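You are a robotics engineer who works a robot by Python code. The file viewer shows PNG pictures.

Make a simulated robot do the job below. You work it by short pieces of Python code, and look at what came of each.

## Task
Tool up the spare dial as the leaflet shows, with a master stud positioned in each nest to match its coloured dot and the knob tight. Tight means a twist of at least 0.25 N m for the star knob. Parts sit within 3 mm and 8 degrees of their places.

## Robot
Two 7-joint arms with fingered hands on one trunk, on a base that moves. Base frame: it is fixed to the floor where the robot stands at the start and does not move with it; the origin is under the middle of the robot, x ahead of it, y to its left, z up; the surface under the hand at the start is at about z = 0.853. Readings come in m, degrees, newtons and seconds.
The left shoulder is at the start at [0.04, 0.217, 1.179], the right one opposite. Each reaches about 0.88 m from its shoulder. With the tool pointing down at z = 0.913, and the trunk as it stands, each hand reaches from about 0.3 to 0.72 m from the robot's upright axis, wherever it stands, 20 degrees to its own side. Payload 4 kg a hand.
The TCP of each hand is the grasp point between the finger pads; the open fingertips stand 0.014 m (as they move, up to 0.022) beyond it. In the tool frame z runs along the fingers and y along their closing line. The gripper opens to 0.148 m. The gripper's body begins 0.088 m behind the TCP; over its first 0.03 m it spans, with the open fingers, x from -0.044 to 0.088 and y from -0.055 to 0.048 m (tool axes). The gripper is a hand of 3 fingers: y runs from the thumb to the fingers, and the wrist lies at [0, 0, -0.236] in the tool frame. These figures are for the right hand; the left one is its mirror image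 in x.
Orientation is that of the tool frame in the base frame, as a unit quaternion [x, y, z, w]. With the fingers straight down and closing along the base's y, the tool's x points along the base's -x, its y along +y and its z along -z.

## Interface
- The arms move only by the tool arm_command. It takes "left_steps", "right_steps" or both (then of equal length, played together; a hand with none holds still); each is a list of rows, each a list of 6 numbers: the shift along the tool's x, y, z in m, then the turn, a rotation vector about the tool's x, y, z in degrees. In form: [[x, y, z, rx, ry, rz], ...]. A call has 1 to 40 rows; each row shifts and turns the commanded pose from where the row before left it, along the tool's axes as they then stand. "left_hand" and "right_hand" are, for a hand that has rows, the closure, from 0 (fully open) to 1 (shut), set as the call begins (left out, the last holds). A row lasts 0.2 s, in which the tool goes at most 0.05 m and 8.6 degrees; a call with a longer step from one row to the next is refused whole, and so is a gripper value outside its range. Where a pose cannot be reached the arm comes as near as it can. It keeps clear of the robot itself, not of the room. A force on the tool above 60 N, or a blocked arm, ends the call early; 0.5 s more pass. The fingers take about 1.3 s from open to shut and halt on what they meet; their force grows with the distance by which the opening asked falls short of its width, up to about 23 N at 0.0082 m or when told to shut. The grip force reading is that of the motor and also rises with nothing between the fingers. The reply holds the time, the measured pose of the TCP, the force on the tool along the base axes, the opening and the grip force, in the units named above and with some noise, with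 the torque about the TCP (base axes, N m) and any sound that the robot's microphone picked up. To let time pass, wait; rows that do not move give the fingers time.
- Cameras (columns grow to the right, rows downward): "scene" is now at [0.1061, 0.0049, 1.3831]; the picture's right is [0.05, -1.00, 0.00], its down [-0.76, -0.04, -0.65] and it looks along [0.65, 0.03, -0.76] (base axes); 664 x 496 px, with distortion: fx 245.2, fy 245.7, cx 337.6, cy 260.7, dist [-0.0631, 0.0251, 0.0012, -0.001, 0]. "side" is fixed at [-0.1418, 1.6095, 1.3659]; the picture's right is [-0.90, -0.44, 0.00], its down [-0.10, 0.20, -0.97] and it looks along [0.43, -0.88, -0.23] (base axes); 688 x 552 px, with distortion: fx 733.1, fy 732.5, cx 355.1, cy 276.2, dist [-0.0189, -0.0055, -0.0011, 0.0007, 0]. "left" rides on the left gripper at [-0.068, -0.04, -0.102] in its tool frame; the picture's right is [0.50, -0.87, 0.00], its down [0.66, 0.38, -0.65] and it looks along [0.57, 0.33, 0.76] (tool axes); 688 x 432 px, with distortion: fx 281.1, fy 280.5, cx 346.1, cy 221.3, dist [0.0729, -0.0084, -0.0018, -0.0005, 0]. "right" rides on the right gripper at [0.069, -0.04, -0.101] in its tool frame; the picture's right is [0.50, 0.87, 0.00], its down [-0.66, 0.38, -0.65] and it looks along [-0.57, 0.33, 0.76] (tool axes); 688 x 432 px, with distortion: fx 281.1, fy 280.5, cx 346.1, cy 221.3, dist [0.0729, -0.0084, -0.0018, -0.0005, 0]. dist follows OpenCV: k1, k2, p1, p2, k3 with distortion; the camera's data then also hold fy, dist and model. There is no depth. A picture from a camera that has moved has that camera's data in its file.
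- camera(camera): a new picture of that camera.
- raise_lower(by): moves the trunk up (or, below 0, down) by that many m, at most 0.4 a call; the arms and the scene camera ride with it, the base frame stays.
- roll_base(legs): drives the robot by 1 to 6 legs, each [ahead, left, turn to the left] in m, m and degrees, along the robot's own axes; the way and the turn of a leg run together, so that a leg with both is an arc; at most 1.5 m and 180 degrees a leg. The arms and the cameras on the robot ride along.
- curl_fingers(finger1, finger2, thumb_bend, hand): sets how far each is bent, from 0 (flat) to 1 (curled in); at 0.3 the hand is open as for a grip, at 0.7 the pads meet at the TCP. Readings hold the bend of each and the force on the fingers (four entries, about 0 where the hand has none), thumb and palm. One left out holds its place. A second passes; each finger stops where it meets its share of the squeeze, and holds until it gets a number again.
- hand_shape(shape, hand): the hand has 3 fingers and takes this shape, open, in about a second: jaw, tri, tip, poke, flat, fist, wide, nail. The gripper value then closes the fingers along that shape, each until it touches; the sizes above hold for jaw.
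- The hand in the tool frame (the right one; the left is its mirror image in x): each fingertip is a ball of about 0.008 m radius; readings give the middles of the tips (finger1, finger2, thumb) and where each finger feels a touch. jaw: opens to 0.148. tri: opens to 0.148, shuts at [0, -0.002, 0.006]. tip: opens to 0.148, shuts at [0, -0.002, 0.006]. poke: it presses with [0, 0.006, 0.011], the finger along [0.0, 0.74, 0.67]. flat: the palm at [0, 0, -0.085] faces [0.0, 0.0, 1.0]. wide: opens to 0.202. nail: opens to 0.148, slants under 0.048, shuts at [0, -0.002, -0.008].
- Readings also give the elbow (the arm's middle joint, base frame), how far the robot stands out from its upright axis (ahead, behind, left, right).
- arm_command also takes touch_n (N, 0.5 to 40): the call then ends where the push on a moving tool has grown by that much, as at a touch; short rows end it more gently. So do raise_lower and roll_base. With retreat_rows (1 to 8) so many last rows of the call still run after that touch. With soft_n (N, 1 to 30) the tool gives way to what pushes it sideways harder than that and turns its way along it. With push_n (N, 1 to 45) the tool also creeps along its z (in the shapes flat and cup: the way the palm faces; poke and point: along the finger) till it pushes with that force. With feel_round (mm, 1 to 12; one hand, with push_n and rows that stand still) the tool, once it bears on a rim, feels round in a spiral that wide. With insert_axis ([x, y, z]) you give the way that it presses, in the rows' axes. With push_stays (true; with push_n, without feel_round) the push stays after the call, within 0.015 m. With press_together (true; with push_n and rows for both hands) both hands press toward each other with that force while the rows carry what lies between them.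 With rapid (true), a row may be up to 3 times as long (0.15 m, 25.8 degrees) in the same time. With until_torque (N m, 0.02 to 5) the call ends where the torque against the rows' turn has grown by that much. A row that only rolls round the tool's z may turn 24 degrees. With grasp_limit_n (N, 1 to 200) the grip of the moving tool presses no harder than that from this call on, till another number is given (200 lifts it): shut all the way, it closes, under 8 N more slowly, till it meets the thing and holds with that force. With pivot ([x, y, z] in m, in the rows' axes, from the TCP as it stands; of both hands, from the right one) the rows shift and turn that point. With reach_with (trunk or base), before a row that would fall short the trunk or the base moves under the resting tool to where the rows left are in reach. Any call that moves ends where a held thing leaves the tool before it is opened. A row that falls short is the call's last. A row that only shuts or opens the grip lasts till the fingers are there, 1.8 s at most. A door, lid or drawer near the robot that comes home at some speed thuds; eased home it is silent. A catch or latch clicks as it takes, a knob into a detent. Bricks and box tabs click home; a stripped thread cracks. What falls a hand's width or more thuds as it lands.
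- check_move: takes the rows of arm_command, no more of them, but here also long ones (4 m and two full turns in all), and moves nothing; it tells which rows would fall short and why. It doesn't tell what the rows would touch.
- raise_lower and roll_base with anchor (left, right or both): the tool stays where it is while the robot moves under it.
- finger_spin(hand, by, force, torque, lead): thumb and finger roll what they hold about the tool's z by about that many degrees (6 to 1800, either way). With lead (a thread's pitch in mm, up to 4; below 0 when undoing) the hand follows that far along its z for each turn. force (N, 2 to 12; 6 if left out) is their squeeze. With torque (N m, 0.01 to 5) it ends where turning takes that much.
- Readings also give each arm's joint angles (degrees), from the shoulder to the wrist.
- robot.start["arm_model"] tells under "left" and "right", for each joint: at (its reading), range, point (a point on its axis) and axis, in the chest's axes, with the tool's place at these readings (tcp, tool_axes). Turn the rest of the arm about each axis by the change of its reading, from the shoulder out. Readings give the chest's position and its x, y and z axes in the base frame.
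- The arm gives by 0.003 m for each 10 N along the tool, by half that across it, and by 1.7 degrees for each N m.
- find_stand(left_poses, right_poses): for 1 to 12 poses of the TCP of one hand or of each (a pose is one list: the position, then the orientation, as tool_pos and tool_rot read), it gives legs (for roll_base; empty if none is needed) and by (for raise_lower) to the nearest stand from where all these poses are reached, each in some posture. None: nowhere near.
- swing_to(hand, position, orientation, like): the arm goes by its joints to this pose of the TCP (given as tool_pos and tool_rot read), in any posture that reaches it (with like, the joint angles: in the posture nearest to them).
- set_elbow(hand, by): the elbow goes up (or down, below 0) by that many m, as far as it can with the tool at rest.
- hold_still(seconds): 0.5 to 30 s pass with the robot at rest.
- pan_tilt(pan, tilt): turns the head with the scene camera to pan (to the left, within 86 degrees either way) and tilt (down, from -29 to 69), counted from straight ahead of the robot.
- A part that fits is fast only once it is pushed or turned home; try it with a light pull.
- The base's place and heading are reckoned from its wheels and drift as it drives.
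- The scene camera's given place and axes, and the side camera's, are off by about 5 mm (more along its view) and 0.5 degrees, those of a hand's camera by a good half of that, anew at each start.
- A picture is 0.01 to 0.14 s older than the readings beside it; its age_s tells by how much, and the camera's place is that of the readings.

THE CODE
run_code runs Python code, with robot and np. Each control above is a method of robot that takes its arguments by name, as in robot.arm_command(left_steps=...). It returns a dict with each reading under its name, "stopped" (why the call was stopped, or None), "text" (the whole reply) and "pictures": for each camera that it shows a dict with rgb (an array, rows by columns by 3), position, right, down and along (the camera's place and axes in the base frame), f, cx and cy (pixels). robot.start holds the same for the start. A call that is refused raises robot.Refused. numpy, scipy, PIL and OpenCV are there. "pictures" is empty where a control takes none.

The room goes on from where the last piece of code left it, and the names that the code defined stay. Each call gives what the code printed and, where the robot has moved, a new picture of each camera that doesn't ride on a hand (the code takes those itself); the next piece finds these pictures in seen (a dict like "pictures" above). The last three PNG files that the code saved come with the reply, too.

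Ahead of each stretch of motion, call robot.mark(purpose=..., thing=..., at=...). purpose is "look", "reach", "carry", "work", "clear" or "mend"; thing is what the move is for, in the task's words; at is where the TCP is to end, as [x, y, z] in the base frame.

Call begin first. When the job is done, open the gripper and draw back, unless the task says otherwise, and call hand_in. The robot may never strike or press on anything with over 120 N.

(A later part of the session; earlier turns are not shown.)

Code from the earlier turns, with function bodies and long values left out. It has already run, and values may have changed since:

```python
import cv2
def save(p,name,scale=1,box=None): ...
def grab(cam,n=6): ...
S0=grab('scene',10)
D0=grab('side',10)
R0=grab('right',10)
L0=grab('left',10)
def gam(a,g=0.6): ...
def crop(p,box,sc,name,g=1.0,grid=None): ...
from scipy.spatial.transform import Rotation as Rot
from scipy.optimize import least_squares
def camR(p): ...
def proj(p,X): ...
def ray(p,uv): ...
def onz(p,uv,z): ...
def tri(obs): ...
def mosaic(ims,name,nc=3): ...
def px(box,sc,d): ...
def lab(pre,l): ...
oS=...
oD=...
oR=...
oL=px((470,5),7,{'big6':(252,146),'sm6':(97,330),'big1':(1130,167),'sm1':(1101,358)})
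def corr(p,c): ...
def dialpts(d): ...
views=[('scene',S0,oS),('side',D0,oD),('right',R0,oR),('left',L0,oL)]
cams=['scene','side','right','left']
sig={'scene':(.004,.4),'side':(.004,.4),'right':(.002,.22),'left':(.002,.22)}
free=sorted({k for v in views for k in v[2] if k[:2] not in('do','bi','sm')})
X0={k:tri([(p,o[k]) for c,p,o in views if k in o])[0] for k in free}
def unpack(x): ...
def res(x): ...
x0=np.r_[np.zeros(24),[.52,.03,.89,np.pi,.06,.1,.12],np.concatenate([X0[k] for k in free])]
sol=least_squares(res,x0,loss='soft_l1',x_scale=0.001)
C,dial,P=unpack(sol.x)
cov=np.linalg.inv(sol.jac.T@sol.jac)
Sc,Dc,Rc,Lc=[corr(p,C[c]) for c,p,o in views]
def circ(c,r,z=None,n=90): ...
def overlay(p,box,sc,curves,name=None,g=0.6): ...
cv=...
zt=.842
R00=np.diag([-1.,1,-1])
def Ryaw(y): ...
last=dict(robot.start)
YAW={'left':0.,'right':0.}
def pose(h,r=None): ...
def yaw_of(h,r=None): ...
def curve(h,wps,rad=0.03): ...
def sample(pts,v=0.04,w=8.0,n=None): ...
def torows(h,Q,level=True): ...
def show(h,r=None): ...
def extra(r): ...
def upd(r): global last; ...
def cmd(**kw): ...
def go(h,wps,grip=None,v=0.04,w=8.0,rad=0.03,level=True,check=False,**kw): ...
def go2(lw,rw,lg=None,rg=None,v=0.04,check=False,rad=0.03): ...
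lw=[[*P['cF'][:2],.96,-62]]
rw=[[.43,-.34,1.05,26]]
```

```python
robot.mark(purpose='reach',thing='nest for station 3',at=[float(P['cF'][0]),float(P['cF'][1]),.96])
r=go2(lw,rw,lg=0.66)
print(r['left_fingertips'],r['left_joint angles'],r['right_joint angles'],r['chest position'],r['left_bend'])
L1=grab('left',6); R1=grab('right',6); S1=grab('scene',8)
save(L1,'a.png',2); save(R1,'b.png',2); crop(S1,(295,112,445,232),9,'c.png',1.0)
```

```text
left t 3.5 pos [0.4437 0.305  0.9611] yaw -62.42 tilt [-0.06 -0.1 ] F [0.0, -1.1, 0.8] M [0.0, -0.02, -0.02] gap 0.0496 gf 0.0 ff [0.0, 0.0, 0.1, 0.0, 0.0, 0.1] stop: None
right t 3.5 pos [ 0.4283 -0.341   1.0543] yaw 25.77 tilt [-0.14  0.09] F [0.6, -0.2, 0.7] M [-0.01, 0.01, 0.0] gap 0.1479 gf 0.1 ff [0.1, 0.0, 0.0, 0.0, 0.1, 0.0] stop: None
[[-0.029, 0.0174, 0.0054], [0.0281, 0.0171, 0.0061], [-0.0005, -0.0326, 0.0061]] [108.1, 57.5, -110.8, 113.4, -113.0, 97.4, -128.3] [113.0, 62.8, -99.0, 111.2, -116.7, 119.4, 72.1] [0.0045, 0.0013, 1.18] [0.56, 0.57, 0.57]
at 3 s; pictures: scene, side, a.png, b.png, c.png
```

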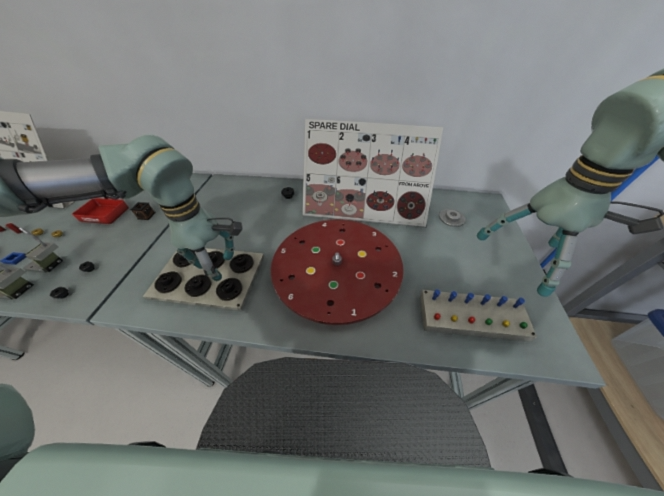

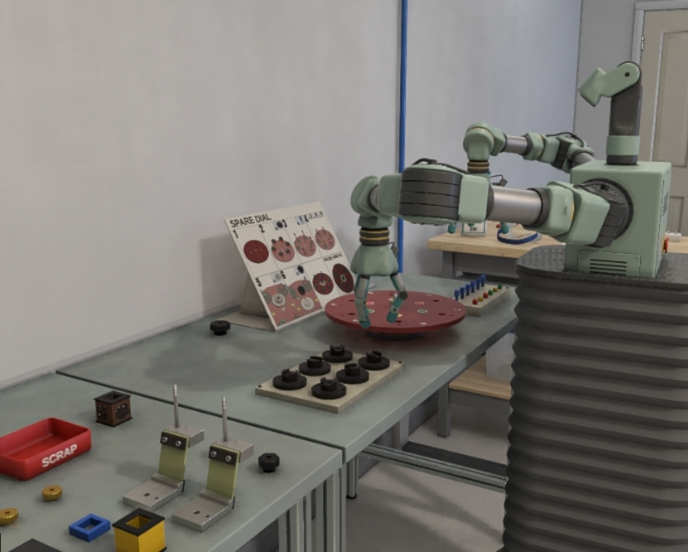

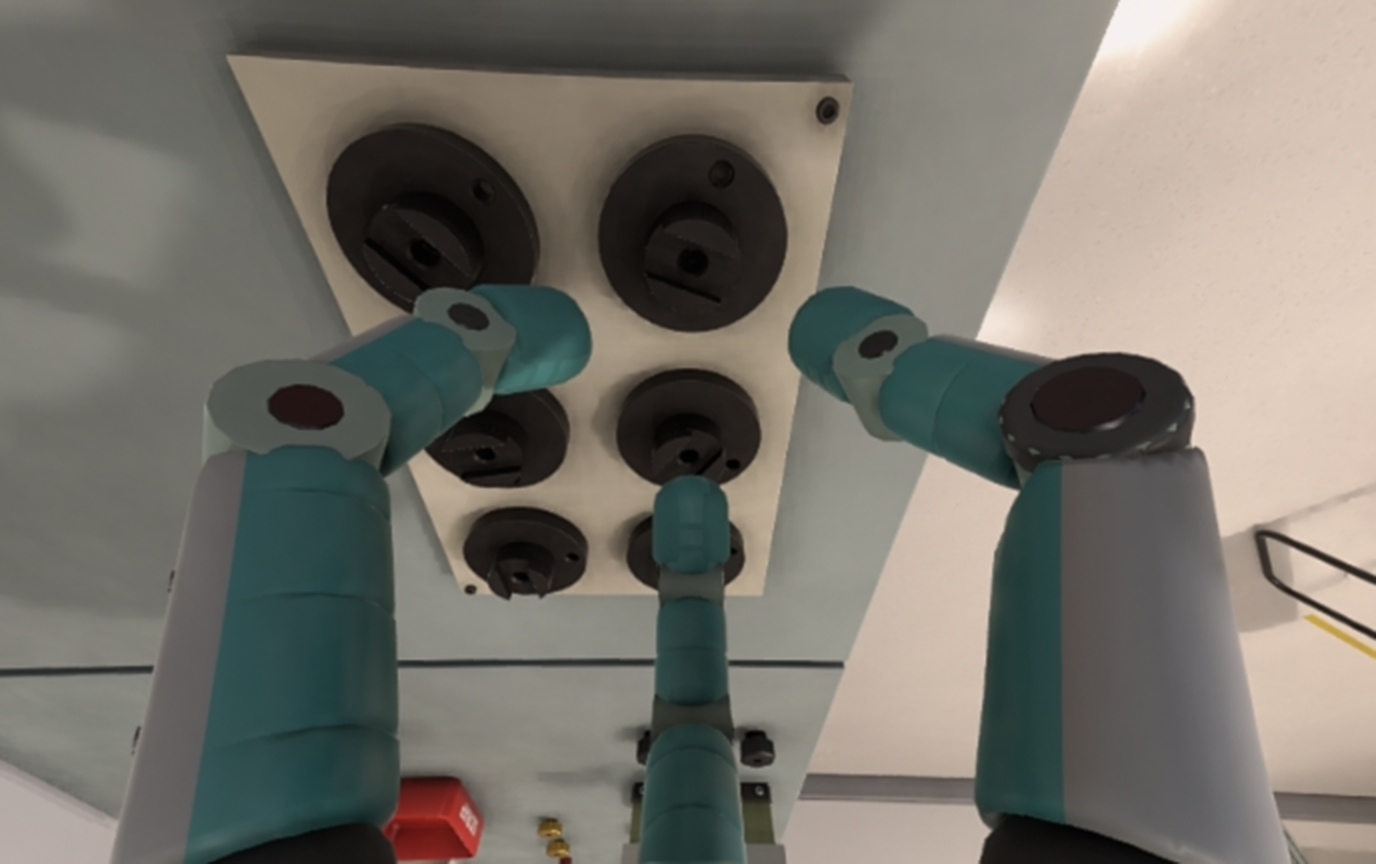

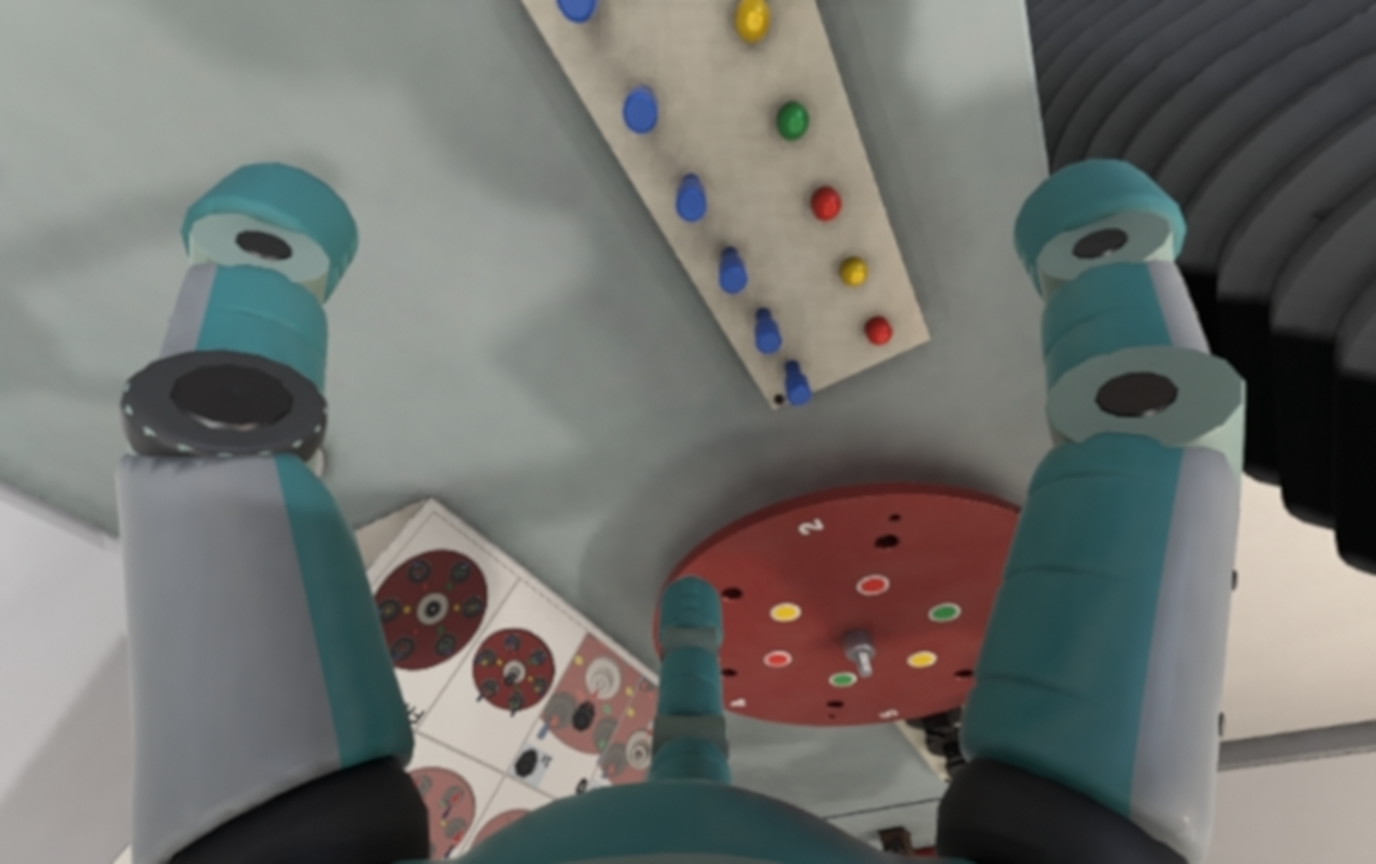

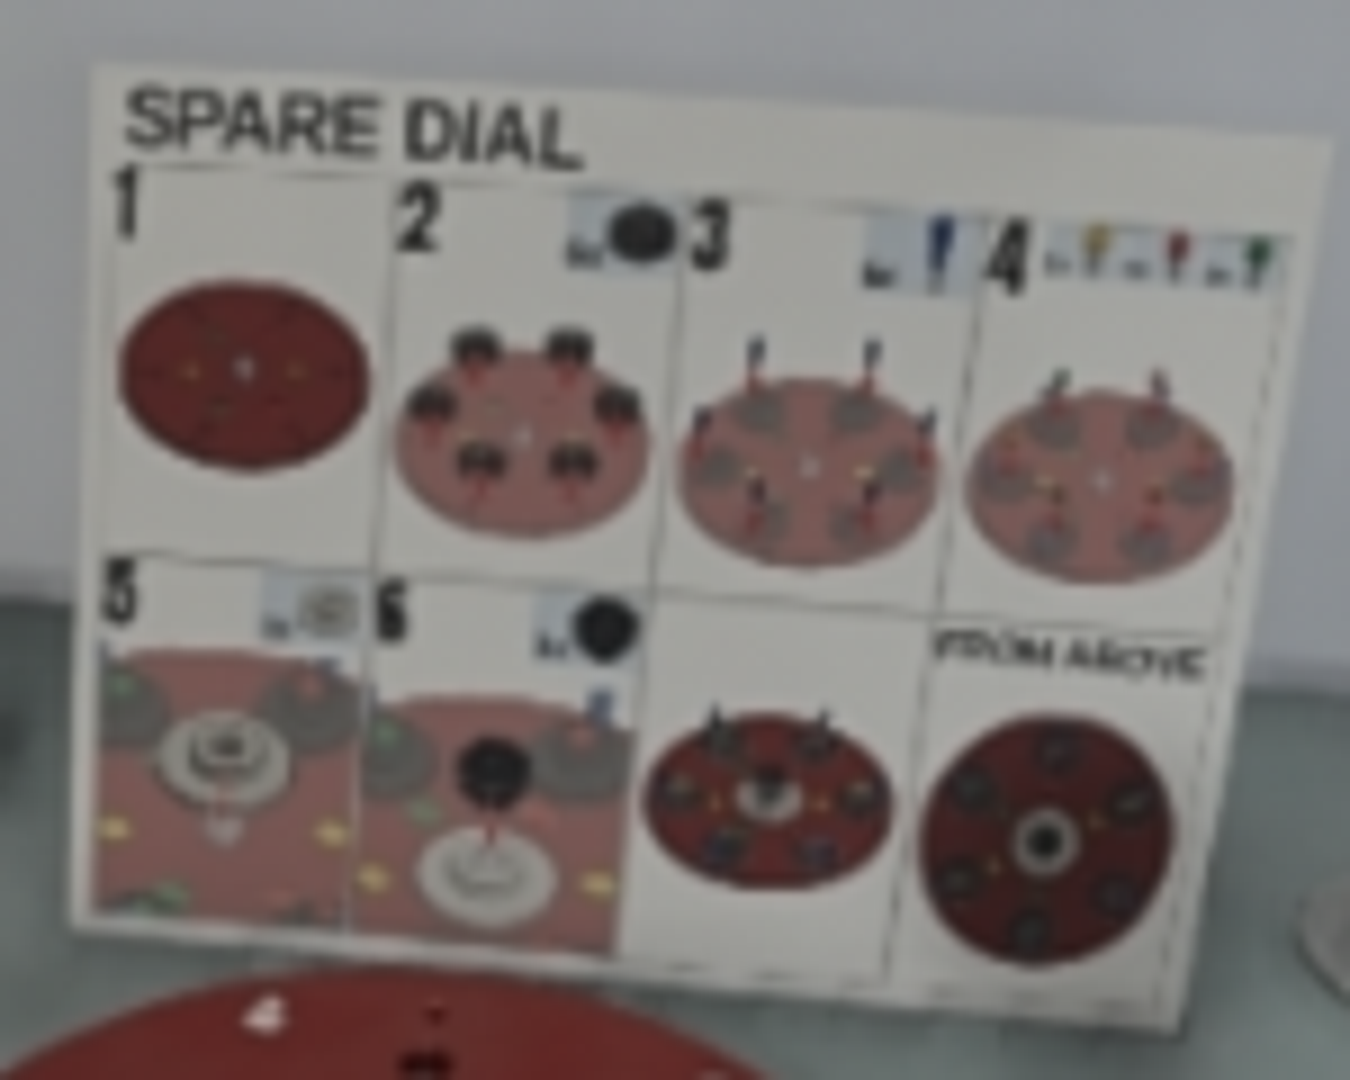

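```python
cv=[]
for n in 'ABCDEF':
    c=P['c'+n]; cv+=[circ(c,.032,.863),circ(c,.032,.854),circ(c,.015,.880,40),circ(c,.004,None,16),circ(P['p'+n],.004,None,16)]
overlay(corr(L1,C['left']),(105,20,435,305),4,cv,'a.png',0.5)
crop(L1,(155,40,425,175),5,'b.png',0.45,10)
crop(R1,(280,0,470,210),6,'c.png',0.8,10)
r=robot.camera(camera='left'); print(r.keys())
print({k:v for k,v in L1.items() if k!='rgb'})
p,R=pose('left'); print(R.T@(L1['position']-p), R.T@camR(L1))
p,R=pose('left',robot.start); print(R.T@(L0['position']-p), R.T@camR(L0))
p,R=pose('right'); print(R.T@(R1['position']-p), R.T@camR(R1))
p,R=pose('right',robot.start); print(R.T@(R0['position']-p), R.T@camR(R0))
```

```text
dict_keys(['stopped', 'text', 'taken', 'pictures'])
{'position': array([0.4405, 0.2253, 1.0605]), 'right': array([-0.9991,  0.042 ,  0.0026]), 'down': array([0.0334, 0.7558, 0.6539]), 'along': array([ 0.0255,  0.6535, -0.7565]), 'f': 281.1, 'cx': 346.1, 'cy': 221.3, 'fy': 280.5, 'dist': array([ 0.0729, -0.0084, -0.0018, -0.0005,  0.    ]), 'model': 'radial', 'age_s': 0.023}
[-0.0693 -0.0399 -0.0993] [[ 0.4998  0.6537  0.5682]
 [-0.8661  0.3785  0.3265]
 [-0.0016 -0.6553  0.7554]]
[-0.0682 -0.0403 -0.102 ] [[ 0.5013  0.6543  0.5662]
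 [-0.8653  0.3788  0.3283]
 [ 0.0003 -0.6545  0.7561]]
[ 0.069  -0.0399 -0.0995] [[ 0.499  -0.6564 -0.5658]
 [ 0.8666  0.3769  0.327 ]
 [-0.0014 -0.6535  0.757 ]]
[ 0.0699 -0.0395 -0.1015] [[ 0.4996 -0.6556 -0.5662]
 [ 0.8663  0.3782  0.3265]
 [ 0.0001 -0.6536  0.7568]]
at 3 s; pictures: a.png, b.png, c.png
```

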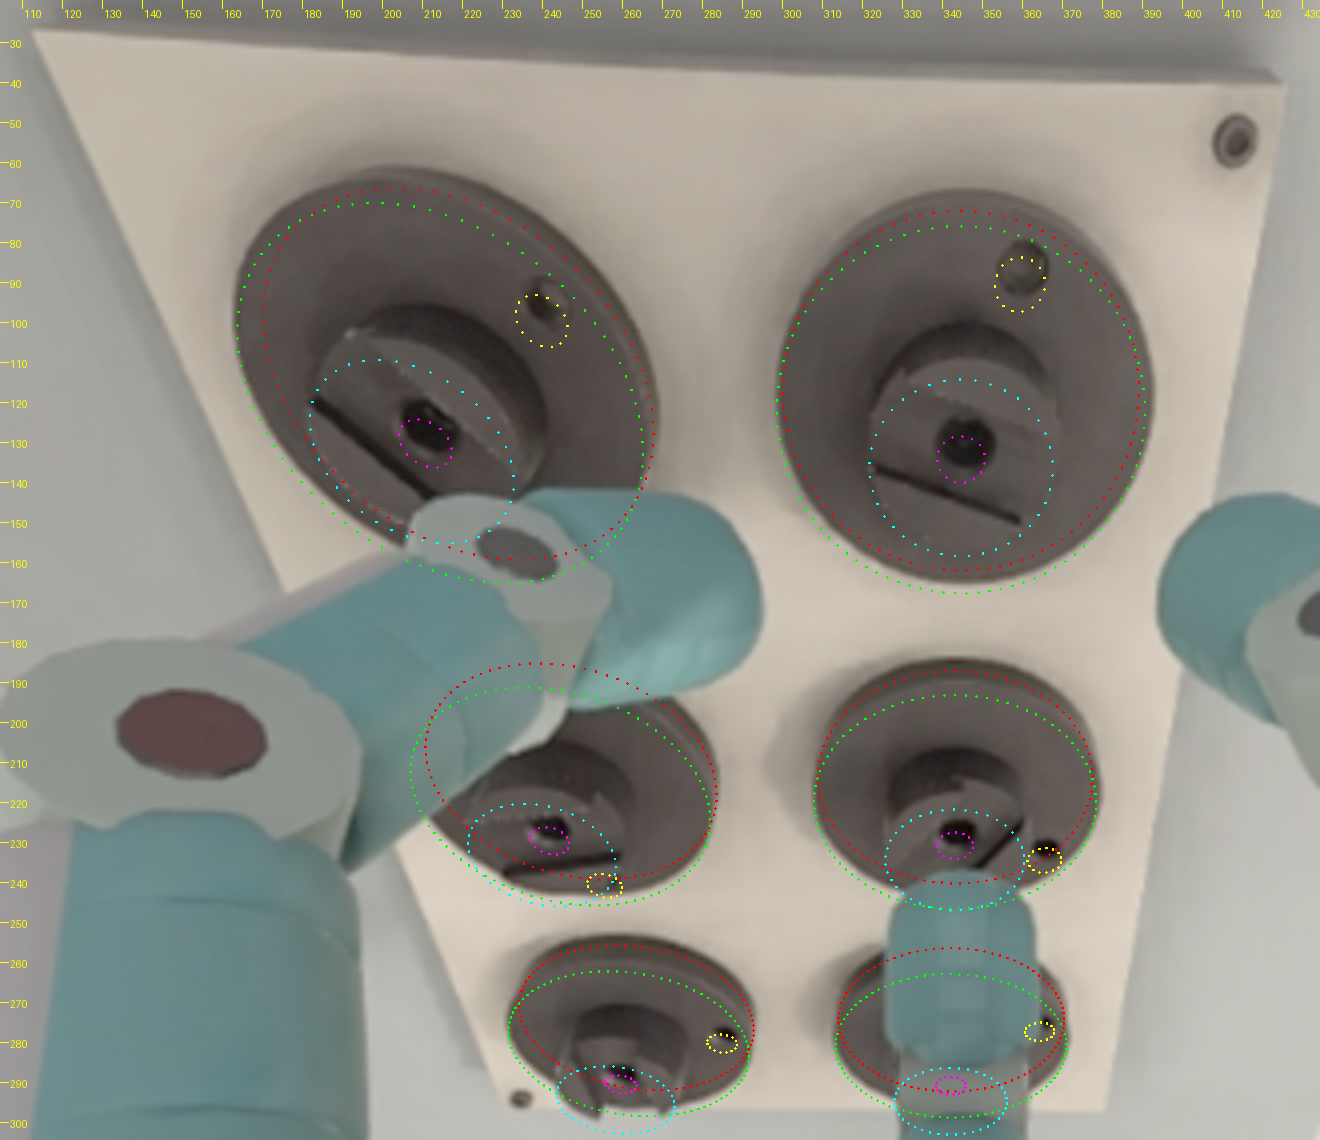

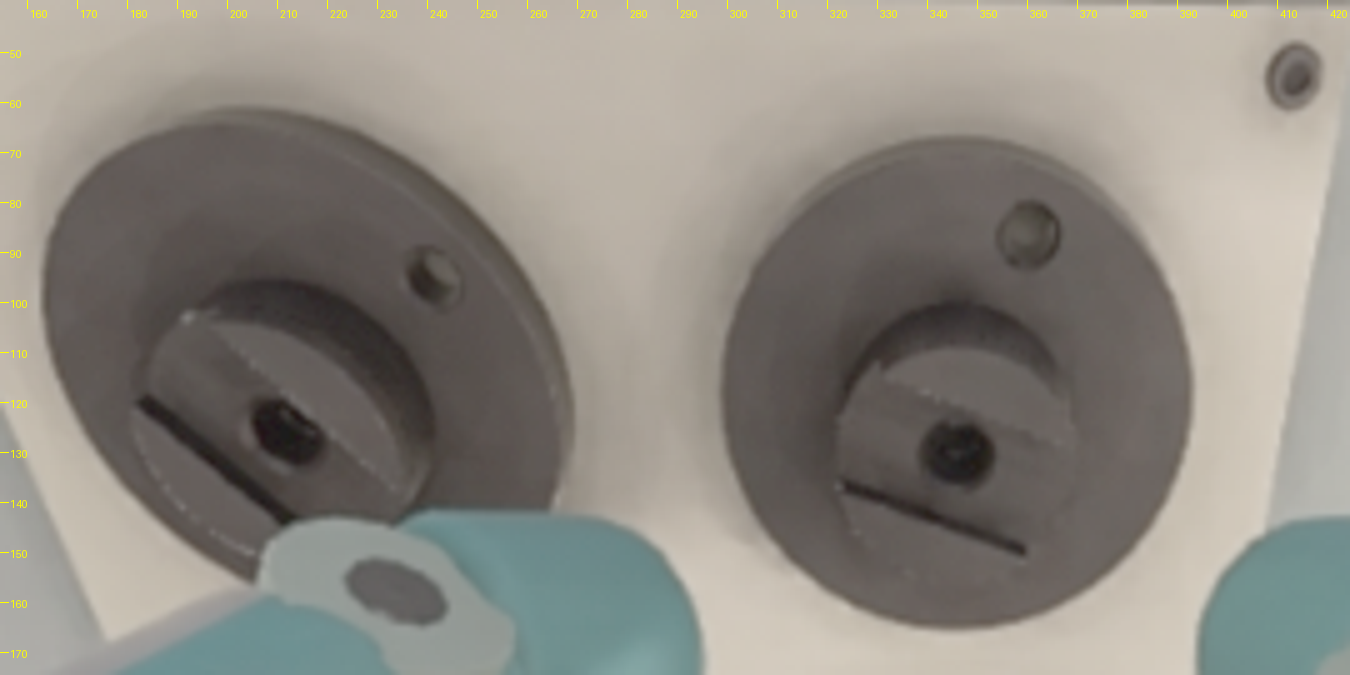

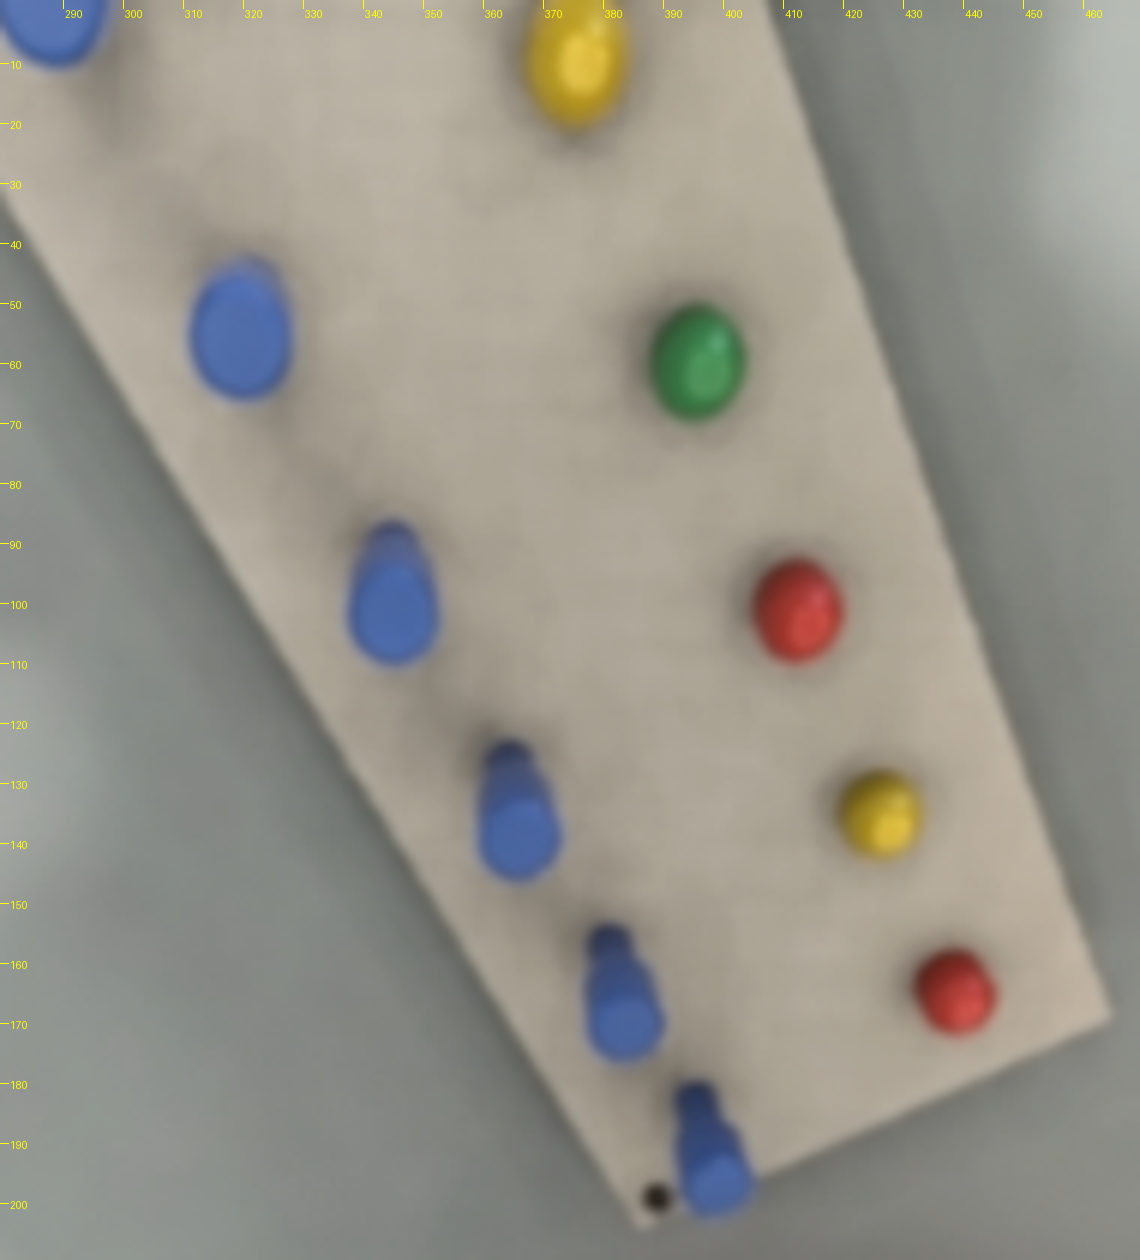

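```python
import time
for i in range(4):
    q=robot.camera(camera='left')['pictures']['left']; print(q['position'],q['along'],q['age_s'])
print(robot.check_move(left_steps=[[0,0,0,0,0,0]],right_steps=[[0,0,0,0,0,0]]))
r=upd(robot.hold_still(seconds=0.5)); show('left'); show('right'); print(r['chest position'],r['chest axes'])
for i in range(2):
    q=robot.camera(camera='left')['pictures']['left']; print(q['position'],q['along'],q['age_s'])
p,R=pose('left'); print(R.T@(q['position']-p))
```

```text
[0.4405 0.2253 1.0605] [ 0.0255  0.6535 -0.7565] 0.023
[0.4405 0.2253 1.0605] [ 0.0255  0.6535 -0.7565] 0.023
[0.4405 0.2253 1.0605] [ 0.0255  0.6535 -0.7565] 0.023
[0.4405 0.2253 1.0605] [ 0.0255  0.6535 -0.7565] 0.023
{'stopped': None, 'text': 'every row is in reach\nleft fingertips at the last pose, as now bent (base frame): [[0.472, 0.286, 0.955], [0.445, 0.337, 0.955], [0.414, 0.289, 0.955]]\nright fingertips at the last pose, as now bent (base frame): [[0.347, -0.335, 1.046], [0.474, -0.272, 1.046], [0.464, -0.414, 1.046]]', 'every row is in reach': '', 'left fingertips at the last pose, as now bent (base frame)': [[0.472, 0.286, 0.955], [0.445, 0.337, 0.955], [0.414, 0.289, 0.955]], 'right fingertips at the last pose, as now bent (base frame)': [[0.347, -0.335, 1.046], [0.474, -0.272, 1.046], [0.464, -0.414, 1.046]], 'pictures': {}}
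left t 4.0 pos [0.4436 0.3049 0.9611] yaw -62.42 tilt [-0.06 -0.1 ] F [-0.8, -0.2, -0.4] M [0.01, 0.04, -0.02] gap 0.0496 gf 0.0 ff [0.0, 0.0, 0.0, 0.0, 0.0, 0.1] stop: None
right t 4.0 pos [ 0.4285 -0.341   1.0543] yaw 25.88 tilt [-0.14  0.09] F [0.0, -0.6, 0.1] M [-0.01, 0.0, -0.01] gap 0.1479 gf 0.1 ff [0.1, 0.0, 0.0, 0.1, 0.1, 0.0] stop: None
[0.0045, 0.0012, 1.18] [[1.0, 0.0, -0.0039], [0.0, 1.0, 0.0001], [0.0039, -0.0001, 1.0]]
[0.4405 0.2252 1.0606] [ 0.0253  0.6535 -0.7565] 0.034
[0.4405 0.2252 1.0606] [ 0.0253  0.6535 -0.7565] 0.034
[-0.0693 -0.0398 -0.0994]
at 4 s; pictures: scene, side
```

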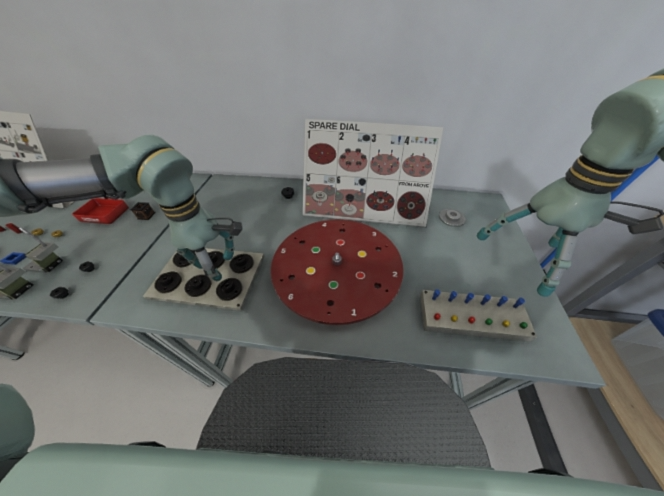

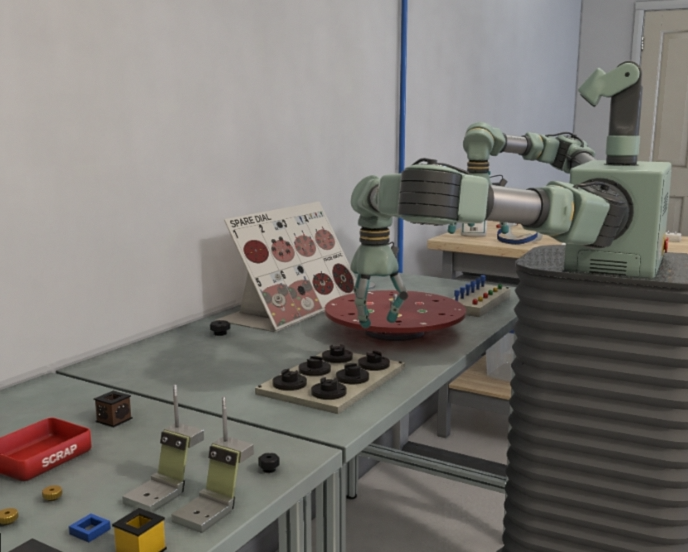

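```python
from scipy.ndimage import map_coordinates, gaussian_filter
def edges(p,X,N,search=2.5,sign=0,ch=None,sm=0.6):
    # X 3D pts, N 3D outward dirs; returns uv, 2D normal, offset, strength
    a=p['rgb'].astype(float); g=a.mean(2) if ch is None else a@np.array(ch,float)
    g=gaussian_filter(g,sm)
    uv=proj(p,X); T=np.cross([0,0,1.],N); t=proj(p,X+1e-4*T)-uv; n=np.c_[t[:,1],-t[:,0]]; n/=np.linalg.norm(n,axis=1,keepdims=True)
    n*=np.sign(np.sum(n*(proj(p,X+1e-4*N)-uv),1))[:,None]
    s=np.arange(-search-.5,search+.51,.125); Q=uv[:,None,:]+s[None,:,None]*n[:,None,:]
    v=map_coordinates(g,[Q[...,1],Q[...,0]],order=3,mode='nearest'); d=(v[:,8:]-v[:,:-8]); s2=s[4:-4]
    d=np.abs(d) if sign==0 else d*sign
    k=d.argmax(1); st=d.max(1); ok=(k>0)&(k<len(s2)-1)&(uv[:,0]>3)&(uv[:,1]>3)&(uv[:,0]<a.shape[1]-4)&(uv[:,1]<a.shape[0]-4)
    return uv,n,s2[k],st*ok
def refc(p,c,r,search=2.5,sign=0,ch=None,n=40,minst=2):
    a=np.linspace(0,2*np.pi,n,endpoint=False); N=np.c_[np.cos(a),np.sin(a),0*a]; c=np.array(c,float); c0=c.copy()
    for it in range(3):
        uv,nn,off,st=edges(p,c+r*N,N,search if it==0 else min(search,1.5),sign,ch); ok=st>max(minst,.25*np.median(st))
        if ok.sum()<n*.5: return None
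        e=uv+off[:,None]*nn
        f=lambda x:(np.sum((proj(p,np.r_[x[:2],c[2]]+(r)*N)-e)*nn,1)+x[2])[ok]
        s=least_squares(f,np.r_[c[:2],0],loss='cauchy',f_scale=.3,x_scale=[1e-3,1e-3,1]); c[:2]=s.x[:2]
    return proj(p,c)[0],c,s.x[2],np.median(np.abs(s.fun)),ok.mean()
def snap(p,o,name,z,r,**k):
    if name not in o: return
    q=refc(p,onz(p,o[name],z)[0],r,**k)
    if q is None: print(name,'fail'); return
    print(name,(q[0]-o[name]).round(2),'dr %.2f res %.2f ok %.2f'%q[2:],end=' | ')
    if np.linalg.norm(q[0]-o[name])<1.2: o[name]=q[0]
oL1=px((155,40),5,{'cF':(957,453),'pF':(1029,235),'cC':(288,432),'pC':(435,277),'s2':(1294,76)})
oL1.update(px((105,20),4,{'cE':(959,833),'cB':(550,828),'pE':(1046,849),'pA':(724,1036),'cA':(623,1073),'s1':(521,1099),'tFR':(31,30),'tNR':(1286,84),'tNL':(1104,1110)}))
oR1=px((0,0),2,{'dot2':(873,585),'dot3':(785,612),'dot4':(777,659),'dot5':(843,680),'dot6':(921,660),'dot1':(944,612),'big2':(887,541),'big3':(732,593),'big5':(835,704),'big6':(964,673),'sm2':(895,517)})
oR1.update(px((280,0),6,{'u1':(657,1198),**lab('pin',[(718,1185),(625,1027),(520,840),(394,615),(241,338)])}))
for p,o in ((R0,oR),(R1,oR1),(S0,oS)):
    for i in range(1,7): snap(p,o,'dot%d'%i,.901,.0115,sign=-1,ch=[0,0,1],search=1.5)
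    print()
for p,o in ((R0,oR),(L0,oL)):
    for i in range(1,7): snap(p,o,'big%d'%i,.901,.0075,sign=1,ch=[1,0,0],search=1.5)
    print()
def mkview(cam,p,o,rd=None):
    rd=rd or last; return dict(cam=cam,p=p,o=o,tool=pose(cam,rd) if cam in YAW else None)
V=[mkview('scene',S0,oS),mkview('side',D0,oD),mkview('right',R0,oR,robot.start),mkview('left',L0,oL,robot.start),mkview('left',L1,oL1),mkview('right',R1,oR1)]
MOUNT={}
for v in V[4:]:
    p,R=v['tool']; MOUNT[v['cam']]=(R.T@(v['p']['position']-p),R.T@camR(v['p']))
def fromtool(v):
    q=dict(v['p']); p,R=v['tool']; m=MOUNT[v['cam']]; q['position']=p+R@m[0]; q['right'],q['down'],q['along']=(R@m[1]).T; return q
def BA(V,mode,verbose=True):
    def res(x):
        C,d,P=unpack(x); P={**P,**dialpts(d)}; r=[]
        for v in V:
            p=fromtool(v) if (mode=='tool' and v['tool']) else v['p']; o=v['o']
            ks=list(o); r.append(((proj(corr(p,C[v['cam']]),[P[k] for k in ks])-np.array([o[k] for k in ks]))/0.3).ravel())
        for c in cams: r+= [C[c][:3]/sig[c][0],C[c][3:]/np.radians(sig[c][1])]
        for g in (['c'+n for n in 'ABCDEF'],['p'+n for n in 'ABCDEF'],['tNL','tNR','tFR'],['pin%d'%i for i in range(1,7)]):
            z=np.array([P[k][2] for k in g]); r.append((z-z.mean())/0.0002)
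        return np.concatenate(r)
    s=least_squares(res,sol.x,loss='soft_l1',x_scale=0.001); C,d,P=unpack(s.x)
    print(mode,'cost',s.cost)
    for c in cams: print(c,C[c][:3]*1000,np.degrees(C[c][3:]))
    print(d,np.degrees(d[3]),P['cF'],P['pF'],P['tNR'])
    print('sd',np.sqrt(np.diag(np.linalg.inv(s.jac.T@s.jac)))[18:31])
    return s
sa=BA(V,'cam'); sb=BA(V,'tool')
```

```text
dot1 [0.05 0.38] dr 0.42 res 0.07 ok 1.00 | dot2 [0.02 0.26] dr 0.44 res 0.06 ok 1.00 | dot3 [0.1  0.25] dr 0.55 res 0.06 ok 1.00 | dot4 [-0.04  0.31] dr 0.59 res 0.05 ok 1.00 | dot5 [0.09 0.27] dr 0.61 res 0.11 ok 1.00 | dot6 [-0.07  0.21] dr 0.52 res 0.08 ok 1.00 | 
dot1 [0.31 0.37] dr 0.65 res 0.12 ok 1.00 | dot2 [0.02 0.21] dr 0.63 res 0.12 ok 1.00 | dot3 [0.24 0.28] dr 0.62 res 0.12 ok 1.00 | dot4 [0.36 0.14] dr 0.70 res 0.18 ok 1.00 | dot5 [-0.1  -0.16] dr 0.66 res 0.10 ok 1.00 | dot6 [ 0.49 -0.15] dr 0.64 res 0.12 ok 1.00 | 
dot1 [ 0.03 -0.02] dr 0.42 res 0.05 ok 1.00 | dot2 [ 0.01 -0.  ] dr 0.42 res 0.05 ok 1.00 | dot3 [0.02 0.01] dr 0.31 res 0.06 ok 1.00 | dot4 [0.05 0.04] dr 0.44 res 0.08 ok 1.00 | dot5 [ 0.04 -0.07] dr 0.39 res 0.11 ok 1.00 | dot6 [ 0.02 -0.04] dr 0.36 res 0.04 ok 1.00 | 
big1 [0.02 0.34] dr 0.90 res 0.14 ok 1.00 | big2 [0.11 0.2 ] dr 0.98 res 0.10 ok 0.90 | big3 [0.03 0.23] dr 0.41 res 0.11 ok 1.00 | big4 [0.16 0.18] dr 0.01 res 0.14 ok 1.00 | big5 [0.76 0.68] dr -0.33 res 0.14 ok 1.00 | big6 [0.08 0.35] dr 0.21 res 0.09 ok 1.00 | 
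big1 [-0.4   0.82] dr 0.98 res 0.16 ok 0.80 | big6 [-0.21  0.42] dr 1.17 res 0.12 ok 0.68 | 
cam cost 63.517099801135984
scene [ 1.7777 -1.1669 -4.1759] [-0.0676 -0.1481 -0.3161]
side [ 2.9775  2.3087 -1.8912] [ 0.3297  0.1813 -0.1898]
right [ 1.0045  0.4735 -2.3098] [0.1939 0.0193 0.1457]
left [ 2.0891 -0.785   3.3105] [ 0.2094 -0.2446  0.2052]
[0.5125 0.0266 0.9008 3.0746 0.072  0.1218 0.1472] 176.16062795958106 [0.4419 0.3041 0.8735] [0.4315 0.2811 0.8619] [0.3909 0.2609 0.8509]
sd [0.0006 0.0013 0.0015 0.0019 0.0016 0.0015 0.0004 0.0004 0.0019 0.0011 0.0002 0.0002 0.0002]
tool cost 72.2235897245361
scene [-3.3245 -0.1164 -1.3851] [-0.0745  0.1669 -0.0783]
side [-2.8807  0.7538  3.5608] [ 0.2322  0.387  -0.0653]
right [ 3.92    1.2293 -1.7425] [ 0.3378 -0.086   0.3218]
left [ 1.2702 -0.3533  4.6954] [ 0.3269 -0.3987  0.5403]
[0.5118 0.0282 0.8997 3.0687 0.0718 0.1215 0.1467] 175.82133295423444 [0.443  0.3048 0.873 ] [0.4324 0.2819 0.8613] [0.3917 0.2619 0.8506]
sd [0.0006 0.0012 0.0014 0.0019 0.0017 0.0015 0.0005 0.0004 0.0018 0.0012 0.0002 0.0002 0.0002]
at 4 s; pictures: none, as the robot has not moved
```

```python
robot.mark(purpose='reach',thing='nest for station 3',at=[.4432,.3045,.877])
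go('left',[[.4432,.3045,.883,-62.4]],grip=0.725,v=0.03)
L2=grab('left',6); rd2=dict(last); print(last['left_fingertips'])
p,R=pose('left'); print(R.T@(L2['position']-p))
crop(L2,(220,90,480,330),5,'a.png',0.5,10)
```

```text
left t 5.4 pos [0.4414 0.3044 0.8834] yaw -62.26 tilt [0.16 0.04] F [1.0, 0.3, -1.2] M [0.03, 0.02, 0.02] gap 0.0392 gf 0.0 ff [0.0, 0.0, 0.0, 0.1, 0.0, 0.0] stop: None
[[-0.0243, 0.0151, 0.0056], [0.0241, 0.0139, 0.0057], [-0.0001, -0.0289, 0.0064]]
[-0.0692 -0.0389 -0.1005]
at 5 s; pictures: scene, side, a.png
```

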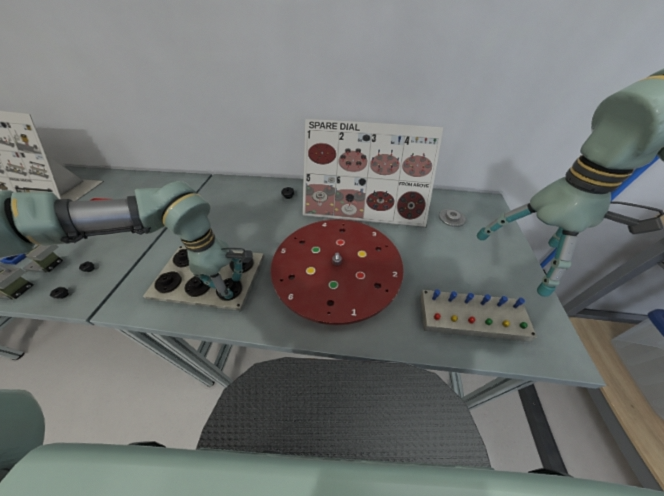

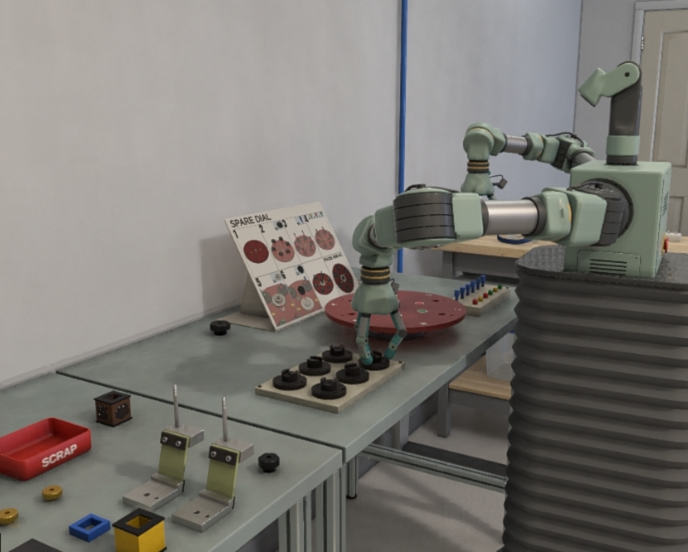

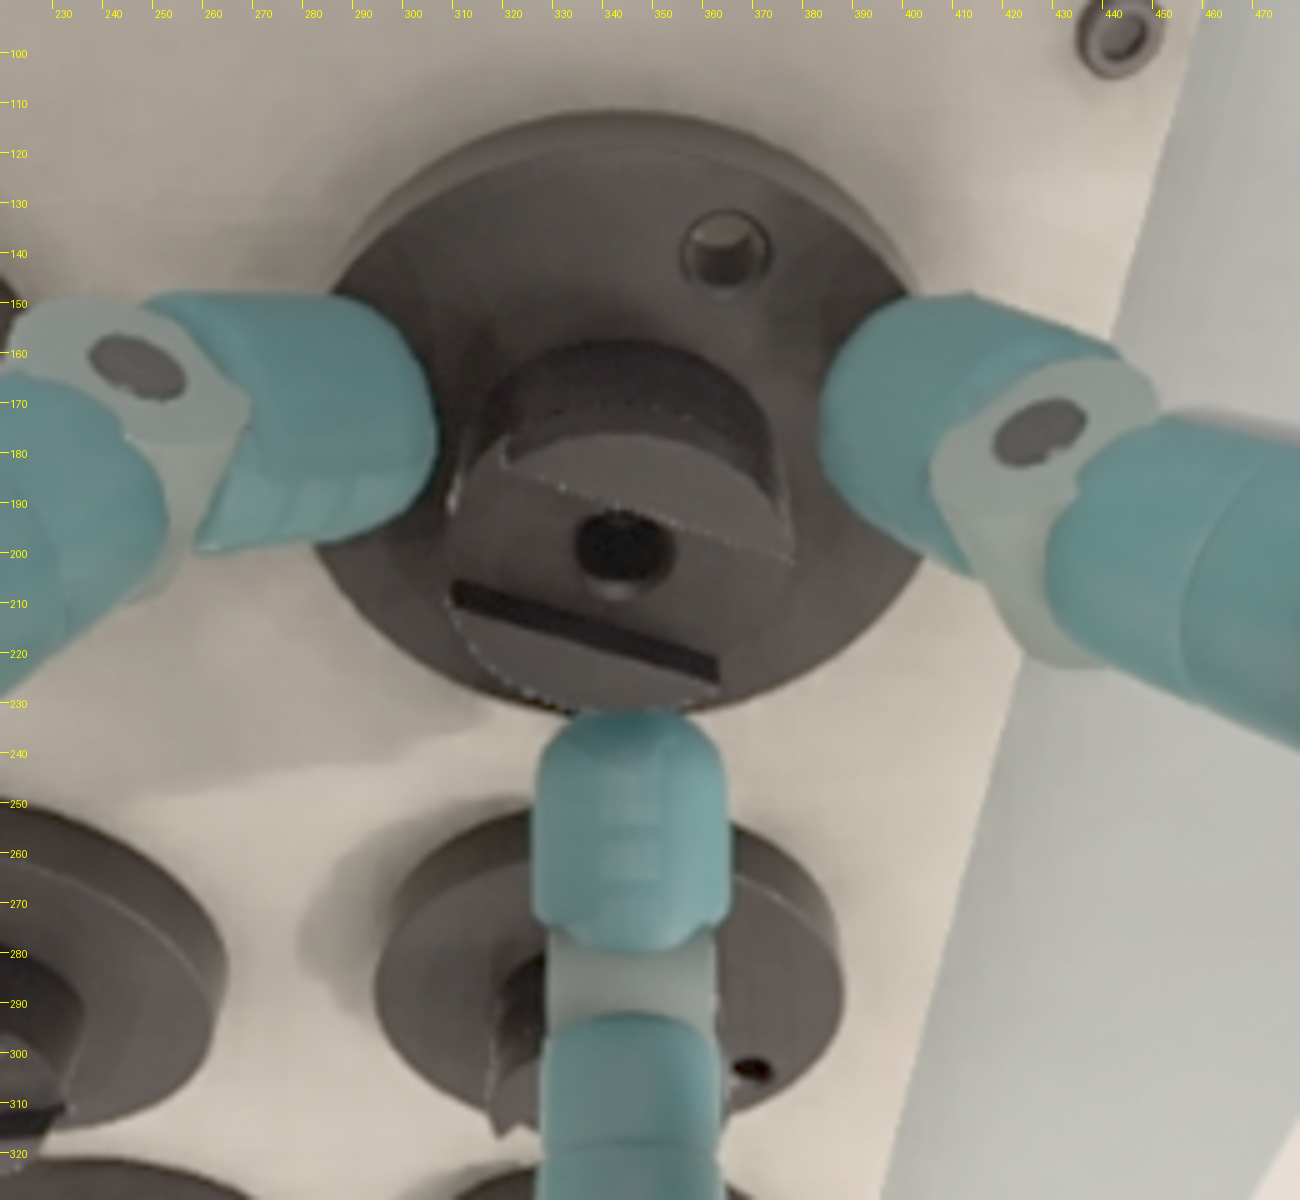

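```python
oL2=px((220,90),5,{'cF':(623,549),'pF':(726,253),'pE':(752,1070),'s2':(1119,33)})
V.append(mkview('left',L2,oL2,rd2))
sol=BA(V,'cam'); C,dial,P=unpack(sol.x)
def fingermask(p):
    a=gaussian_filter(p['rgb'].astype(float),(1,1,0)); m=(a[...,1]>a[...,0]*1.22+2)&(a[...,2]>a[...,0]*1.18+2)
    return cv2.dilate(m.astype(np.uint8),np.ones((7,7),np.uint8))>0
def edges2(p,X,T,N,search,sign,ch,sm=0.6):
    a=p['rgb'].astype(float); g=gaussian_filter(a@np.array(ch,float),sm)
    uv=proj(p,X); t=proj(p,X+1e-4*T)-uv; n=np.c_[t[:,1],-t[:,0]]; n/=np.linalg.norm(n,axis=1,keepdims=True)
    n*=np.sign(np.sum(n*(proj(p,X+1e-4*N)-uv),1))[:,None]
    s=np.arange(-search-.5,search+.51,.125); Q=uv[:,None,:]+s[None,:,None]*n[:,None,:]
    v=map_coordinates(g,[Q[...,1],Q[...,0]],order=3,mode='nearest'); d=(v[:,8:]-v[:,:-8]); s2=s[4:-4]
    d=np.abs(d) if sign==0 else d*sign
    k=d.argmax(1); st=d.max(1); ok=(k>0)&(k<len(s2)-1)&(uv[:,0]>3)&(uv[:,1]>3)&(uv[:,0]<a.shape[1]-4)&(uv[:,1]<a.shape[0]-4)
    if 'mask' not in p: p['mask']=fingermask(p)
    ok&=~p['mask'][np.clip(uv[:,1].round().astype(int),0,a.shape[0]-1),np.clip(uv[:,0].round().astype(int),0,a.shape[1]-1)]
    return uv+s2[k][:,None]*n,n,st*ok
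ND=dict(rf=.032,tf=.009,rb=.015,hb=.0168,hs=.0117,w=.007,rp=.0255,rh=.0043,rc=.0047)
def nestmodel(q,campos,D=None):
    # q: x,y,z(flange top),ang ; returns list of (name,X,T,N,sign,ch)
    D=D or ND; c=np.array(q[:3]); u=np.array([np.cos(q[3]),np.sin(q[3]),0]); v=np.array([-u[1],u[0],0]); Z=np.array([0,0,1.]); out=[]
    az=np.arctan2(*(campos-c)[[1,0]]); G=[1/3]*3
    def arc(cc,r,a0,a1,n):
        a=np.linspace(a0,a1,n); N=np.c_[np.cos(a),np.sin(a),0*a]; return cc+r*N,np.cross(Z,N),N
    out.append(('near',*arc(c-D['tf']*Z,D['rf'],az-.95,az+.95,40),1,[1,0,0]))
    out.append(('far',*arc(c,D['rf'],az+1.5,az+2*np.pi-1.5,60),1,[1,0,0]))
    out.append(('hole',*arc(c+D['rp']*u,D['rh'],0,2*np.pi*31/32,32),1,G))
    s=-np.sign(u@(campos-c)); t=np.linspace(-.010,.010,20)[:,None]
    out.append(('slot',c+D['hb']*Z+s*D['w']*u+t*v,np.tile(v,(20,1)),np.tile(s*u,(20,1)),1,G))
    return out
def fitnest(ps,q0,free=(0,1,3),dims=(),search=3,use=('near','far','hole','slot'),verbose=True):
    q=np.array(q0,float); D=dict(ND); free=list(free)
    for it in range(4):
        ob=[]
        for p in ps:
            for k,(nm,X,T,N,sg,ch) in enumerate(nestmodel(q,p['position'],D)):
                if nm not in use: continue
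                e,n,st=edges2(p,X,T,N,[search,2,1.2,1.2][it] if nm in('near','far') else [min(search,2.5),1.5,1.2,1.2][it],sg,ch); ob.append((p,k,e,n,st>(4 if nm in('near','far') else 1.5),nm))
        def f(x,parts=False):
            qq=q.copy(); qq[free]=x[:len(free)]; DD=dict(D); DD.update(zip(dims,x[len(free):]))
            ms={id(p):nestmodel(qq,p['position'],DD) for p in ps}
            r=[np.sum((proj(p,ms[id(p)][k][1])-e)*n,1)[ok] for p,k,e,n,ok,nm in ob]
            return r if parts else np.concatenate(r)
        s=least_squares(f,np.r_[q[free],[D[d] for d in dims]],loss='cauchy',f_scale=.3,x_scale=1e-3)
        q[free]=s.x[:len(free)]; D.update(zip(dims,s.x[len(free):]))
    if verbose: print('nest',q[:3],'ang %.2f'%np.degrees(q[3]),{d:round(D[d],5) for d in dims},[(o[5],len(r),round(float(np.median(r)),2),round(float(np.median(np.abs(r))),2)) for o,r in zip(ob,f(s.x,True)) if len(r)])
    return q,D
def nestcurves(q,p): return [m[1] for m in nestmodel(q,p['position'])]
Ls=[corr(p,C['left']) for p in (L0,L1,L2)]
q0=[*P['cF'][:2],P['pF'][2],np.radians(-114.7)]
qF,D=fitnest(Ls[1:],q0,free=(0,1,2,3),dims=('rf','tf','rp','rh','w'))
ND.update(D)
for p in Ls: fitnest([p],qF)
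for p in Ls[1:]: fitnest([p],qF,free=(0,1,2,3))
fitnest(Ls[2:],qF,use=('near','far','slot'));fitnest(Ls[2:],qF,use=('near','far','hole'))
overlay(Ls[2],(270,100,420,245),5,nestcurves(qF,Ls[2]),'a.png',0.5)
def vtool(h,p=None):
    p=p or robot.camera(camera=h)['pictures'][h]; m=MOUNT[h]; R=camR(p)@m[1].T; return p['position']-R@m[0],R
print(vtool('left',L2))
```

```text
cam cost 68.51411335397074
scene [ 1.8594 -1.1834 -4.4419] [-0.0792 -0.1686 -0.2982]
side [ 3.9296  0.646  -0.4802] [ 0.2828  0.1661 -0.1677]
right [ 1.1194  0.4973 -2.6103] [0.1978 0.0522 0.1448]
left [ 2.715  -1.3548  3.1412] [ 0.0418 -0.269   0.1734]
[0.5121 0.0267 0.901  3.0747 0.072  0.1218 0.1471] 176.1681635163491 [0.4413 0.3041 0.8743] [0.4311 0.281  0.8627] [0.3906 0.2608 0.8515]
sd [0.0004 0.0013 0.0015 0.0012 0.0013 0.0012 0.0004 0.0004 0.0019 0.001  0.0002 0.0002 0.0002]
nest [0.4415 0.3037 0.8642] ang -113.91 {'rf': np.float64(0.03249), 'tf': np.float64(0.00982), 'rp': np.float64(0.02529), 'rh': np.float64(0.00419), 'w': np.float64(0.00766)} [('near', 37, 0.07, 0.07), ('far', 60, 0.08, 0.08), ('hole', 32, 0.08, 0.17), ('slot', 20, -0.06, 0.07), ('near', 40, -0.06, 0.06), ('far', 36, -0.05, 0.07), ('hole', 24, -0.05, 0.08), ('slot', 20, 0.06, 0.06)]
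nest [0.4418 0.3039 0.8642] ang -112.70 {} [('near', 40, -0.17, 0.17), ('far', 60, -0.18, 0.18), ('hole', 22, 0.76, 0.76), ('slot', 14, -0.55, 0.61)]
nest [0.4415 0.3037 0.8642] ang -113.98 {} [('near', 37, 0.08, 0.08), ('far', 60, 0.07, 0.07), ('hole', 32, 0.07, 0.17), ('slot', 20, -0.05, 0.06)]
nest [0.4416 0.3037 0.8642] ang -113.93 {} [('near', 40, -0.04, 0.08), ('far', 36, -0.06, 0.06), ('hole', 24, -0.04, 0.08), ('slot', 20, 0.07, 0.07)]
nest [0.4415 0.3038 0.864 ] ang -114.01 {} [('near', 37, -0.05, 0.07), ('far', 60, 0.06, 0.06), ('hole', 32, 0.07, 0.13), ('slot', 20, -0.06, 0.06)]
nest [0.4416 0.3036 0.8643] ang -113.97 {} [('near', 40, -0.04, 0.12), ('far', 36, -0.04, 0.08), ('hole', 24, -0.04, 0.06), ('slot', 20, 0.08, 0.08)]
nest [0.4416 0.3037 0.8642] ang -113.31 {} [('near', 40, -0.05, 0.17), ('far', 36, -0.05, 0.05), ('slot', 20, 0.08, 0.08)]
nest [0.4416 0.3037 0.8642] ang -114.00 {} [('near', 40, -0.04, 0.12), ('far', 36, -0.05, 0.05), ('hole', 24, -0.05, 0.08)]
(array([0.4425, 0.3047, 0.8845]), array([[-0.4648,  0.8854,  0.0055],
       [ 0.8854,  0.4648, -0.0004],
       [-0.0029,  0.0047, -1.    ]]))
at 5 s; pictures: a.png
```

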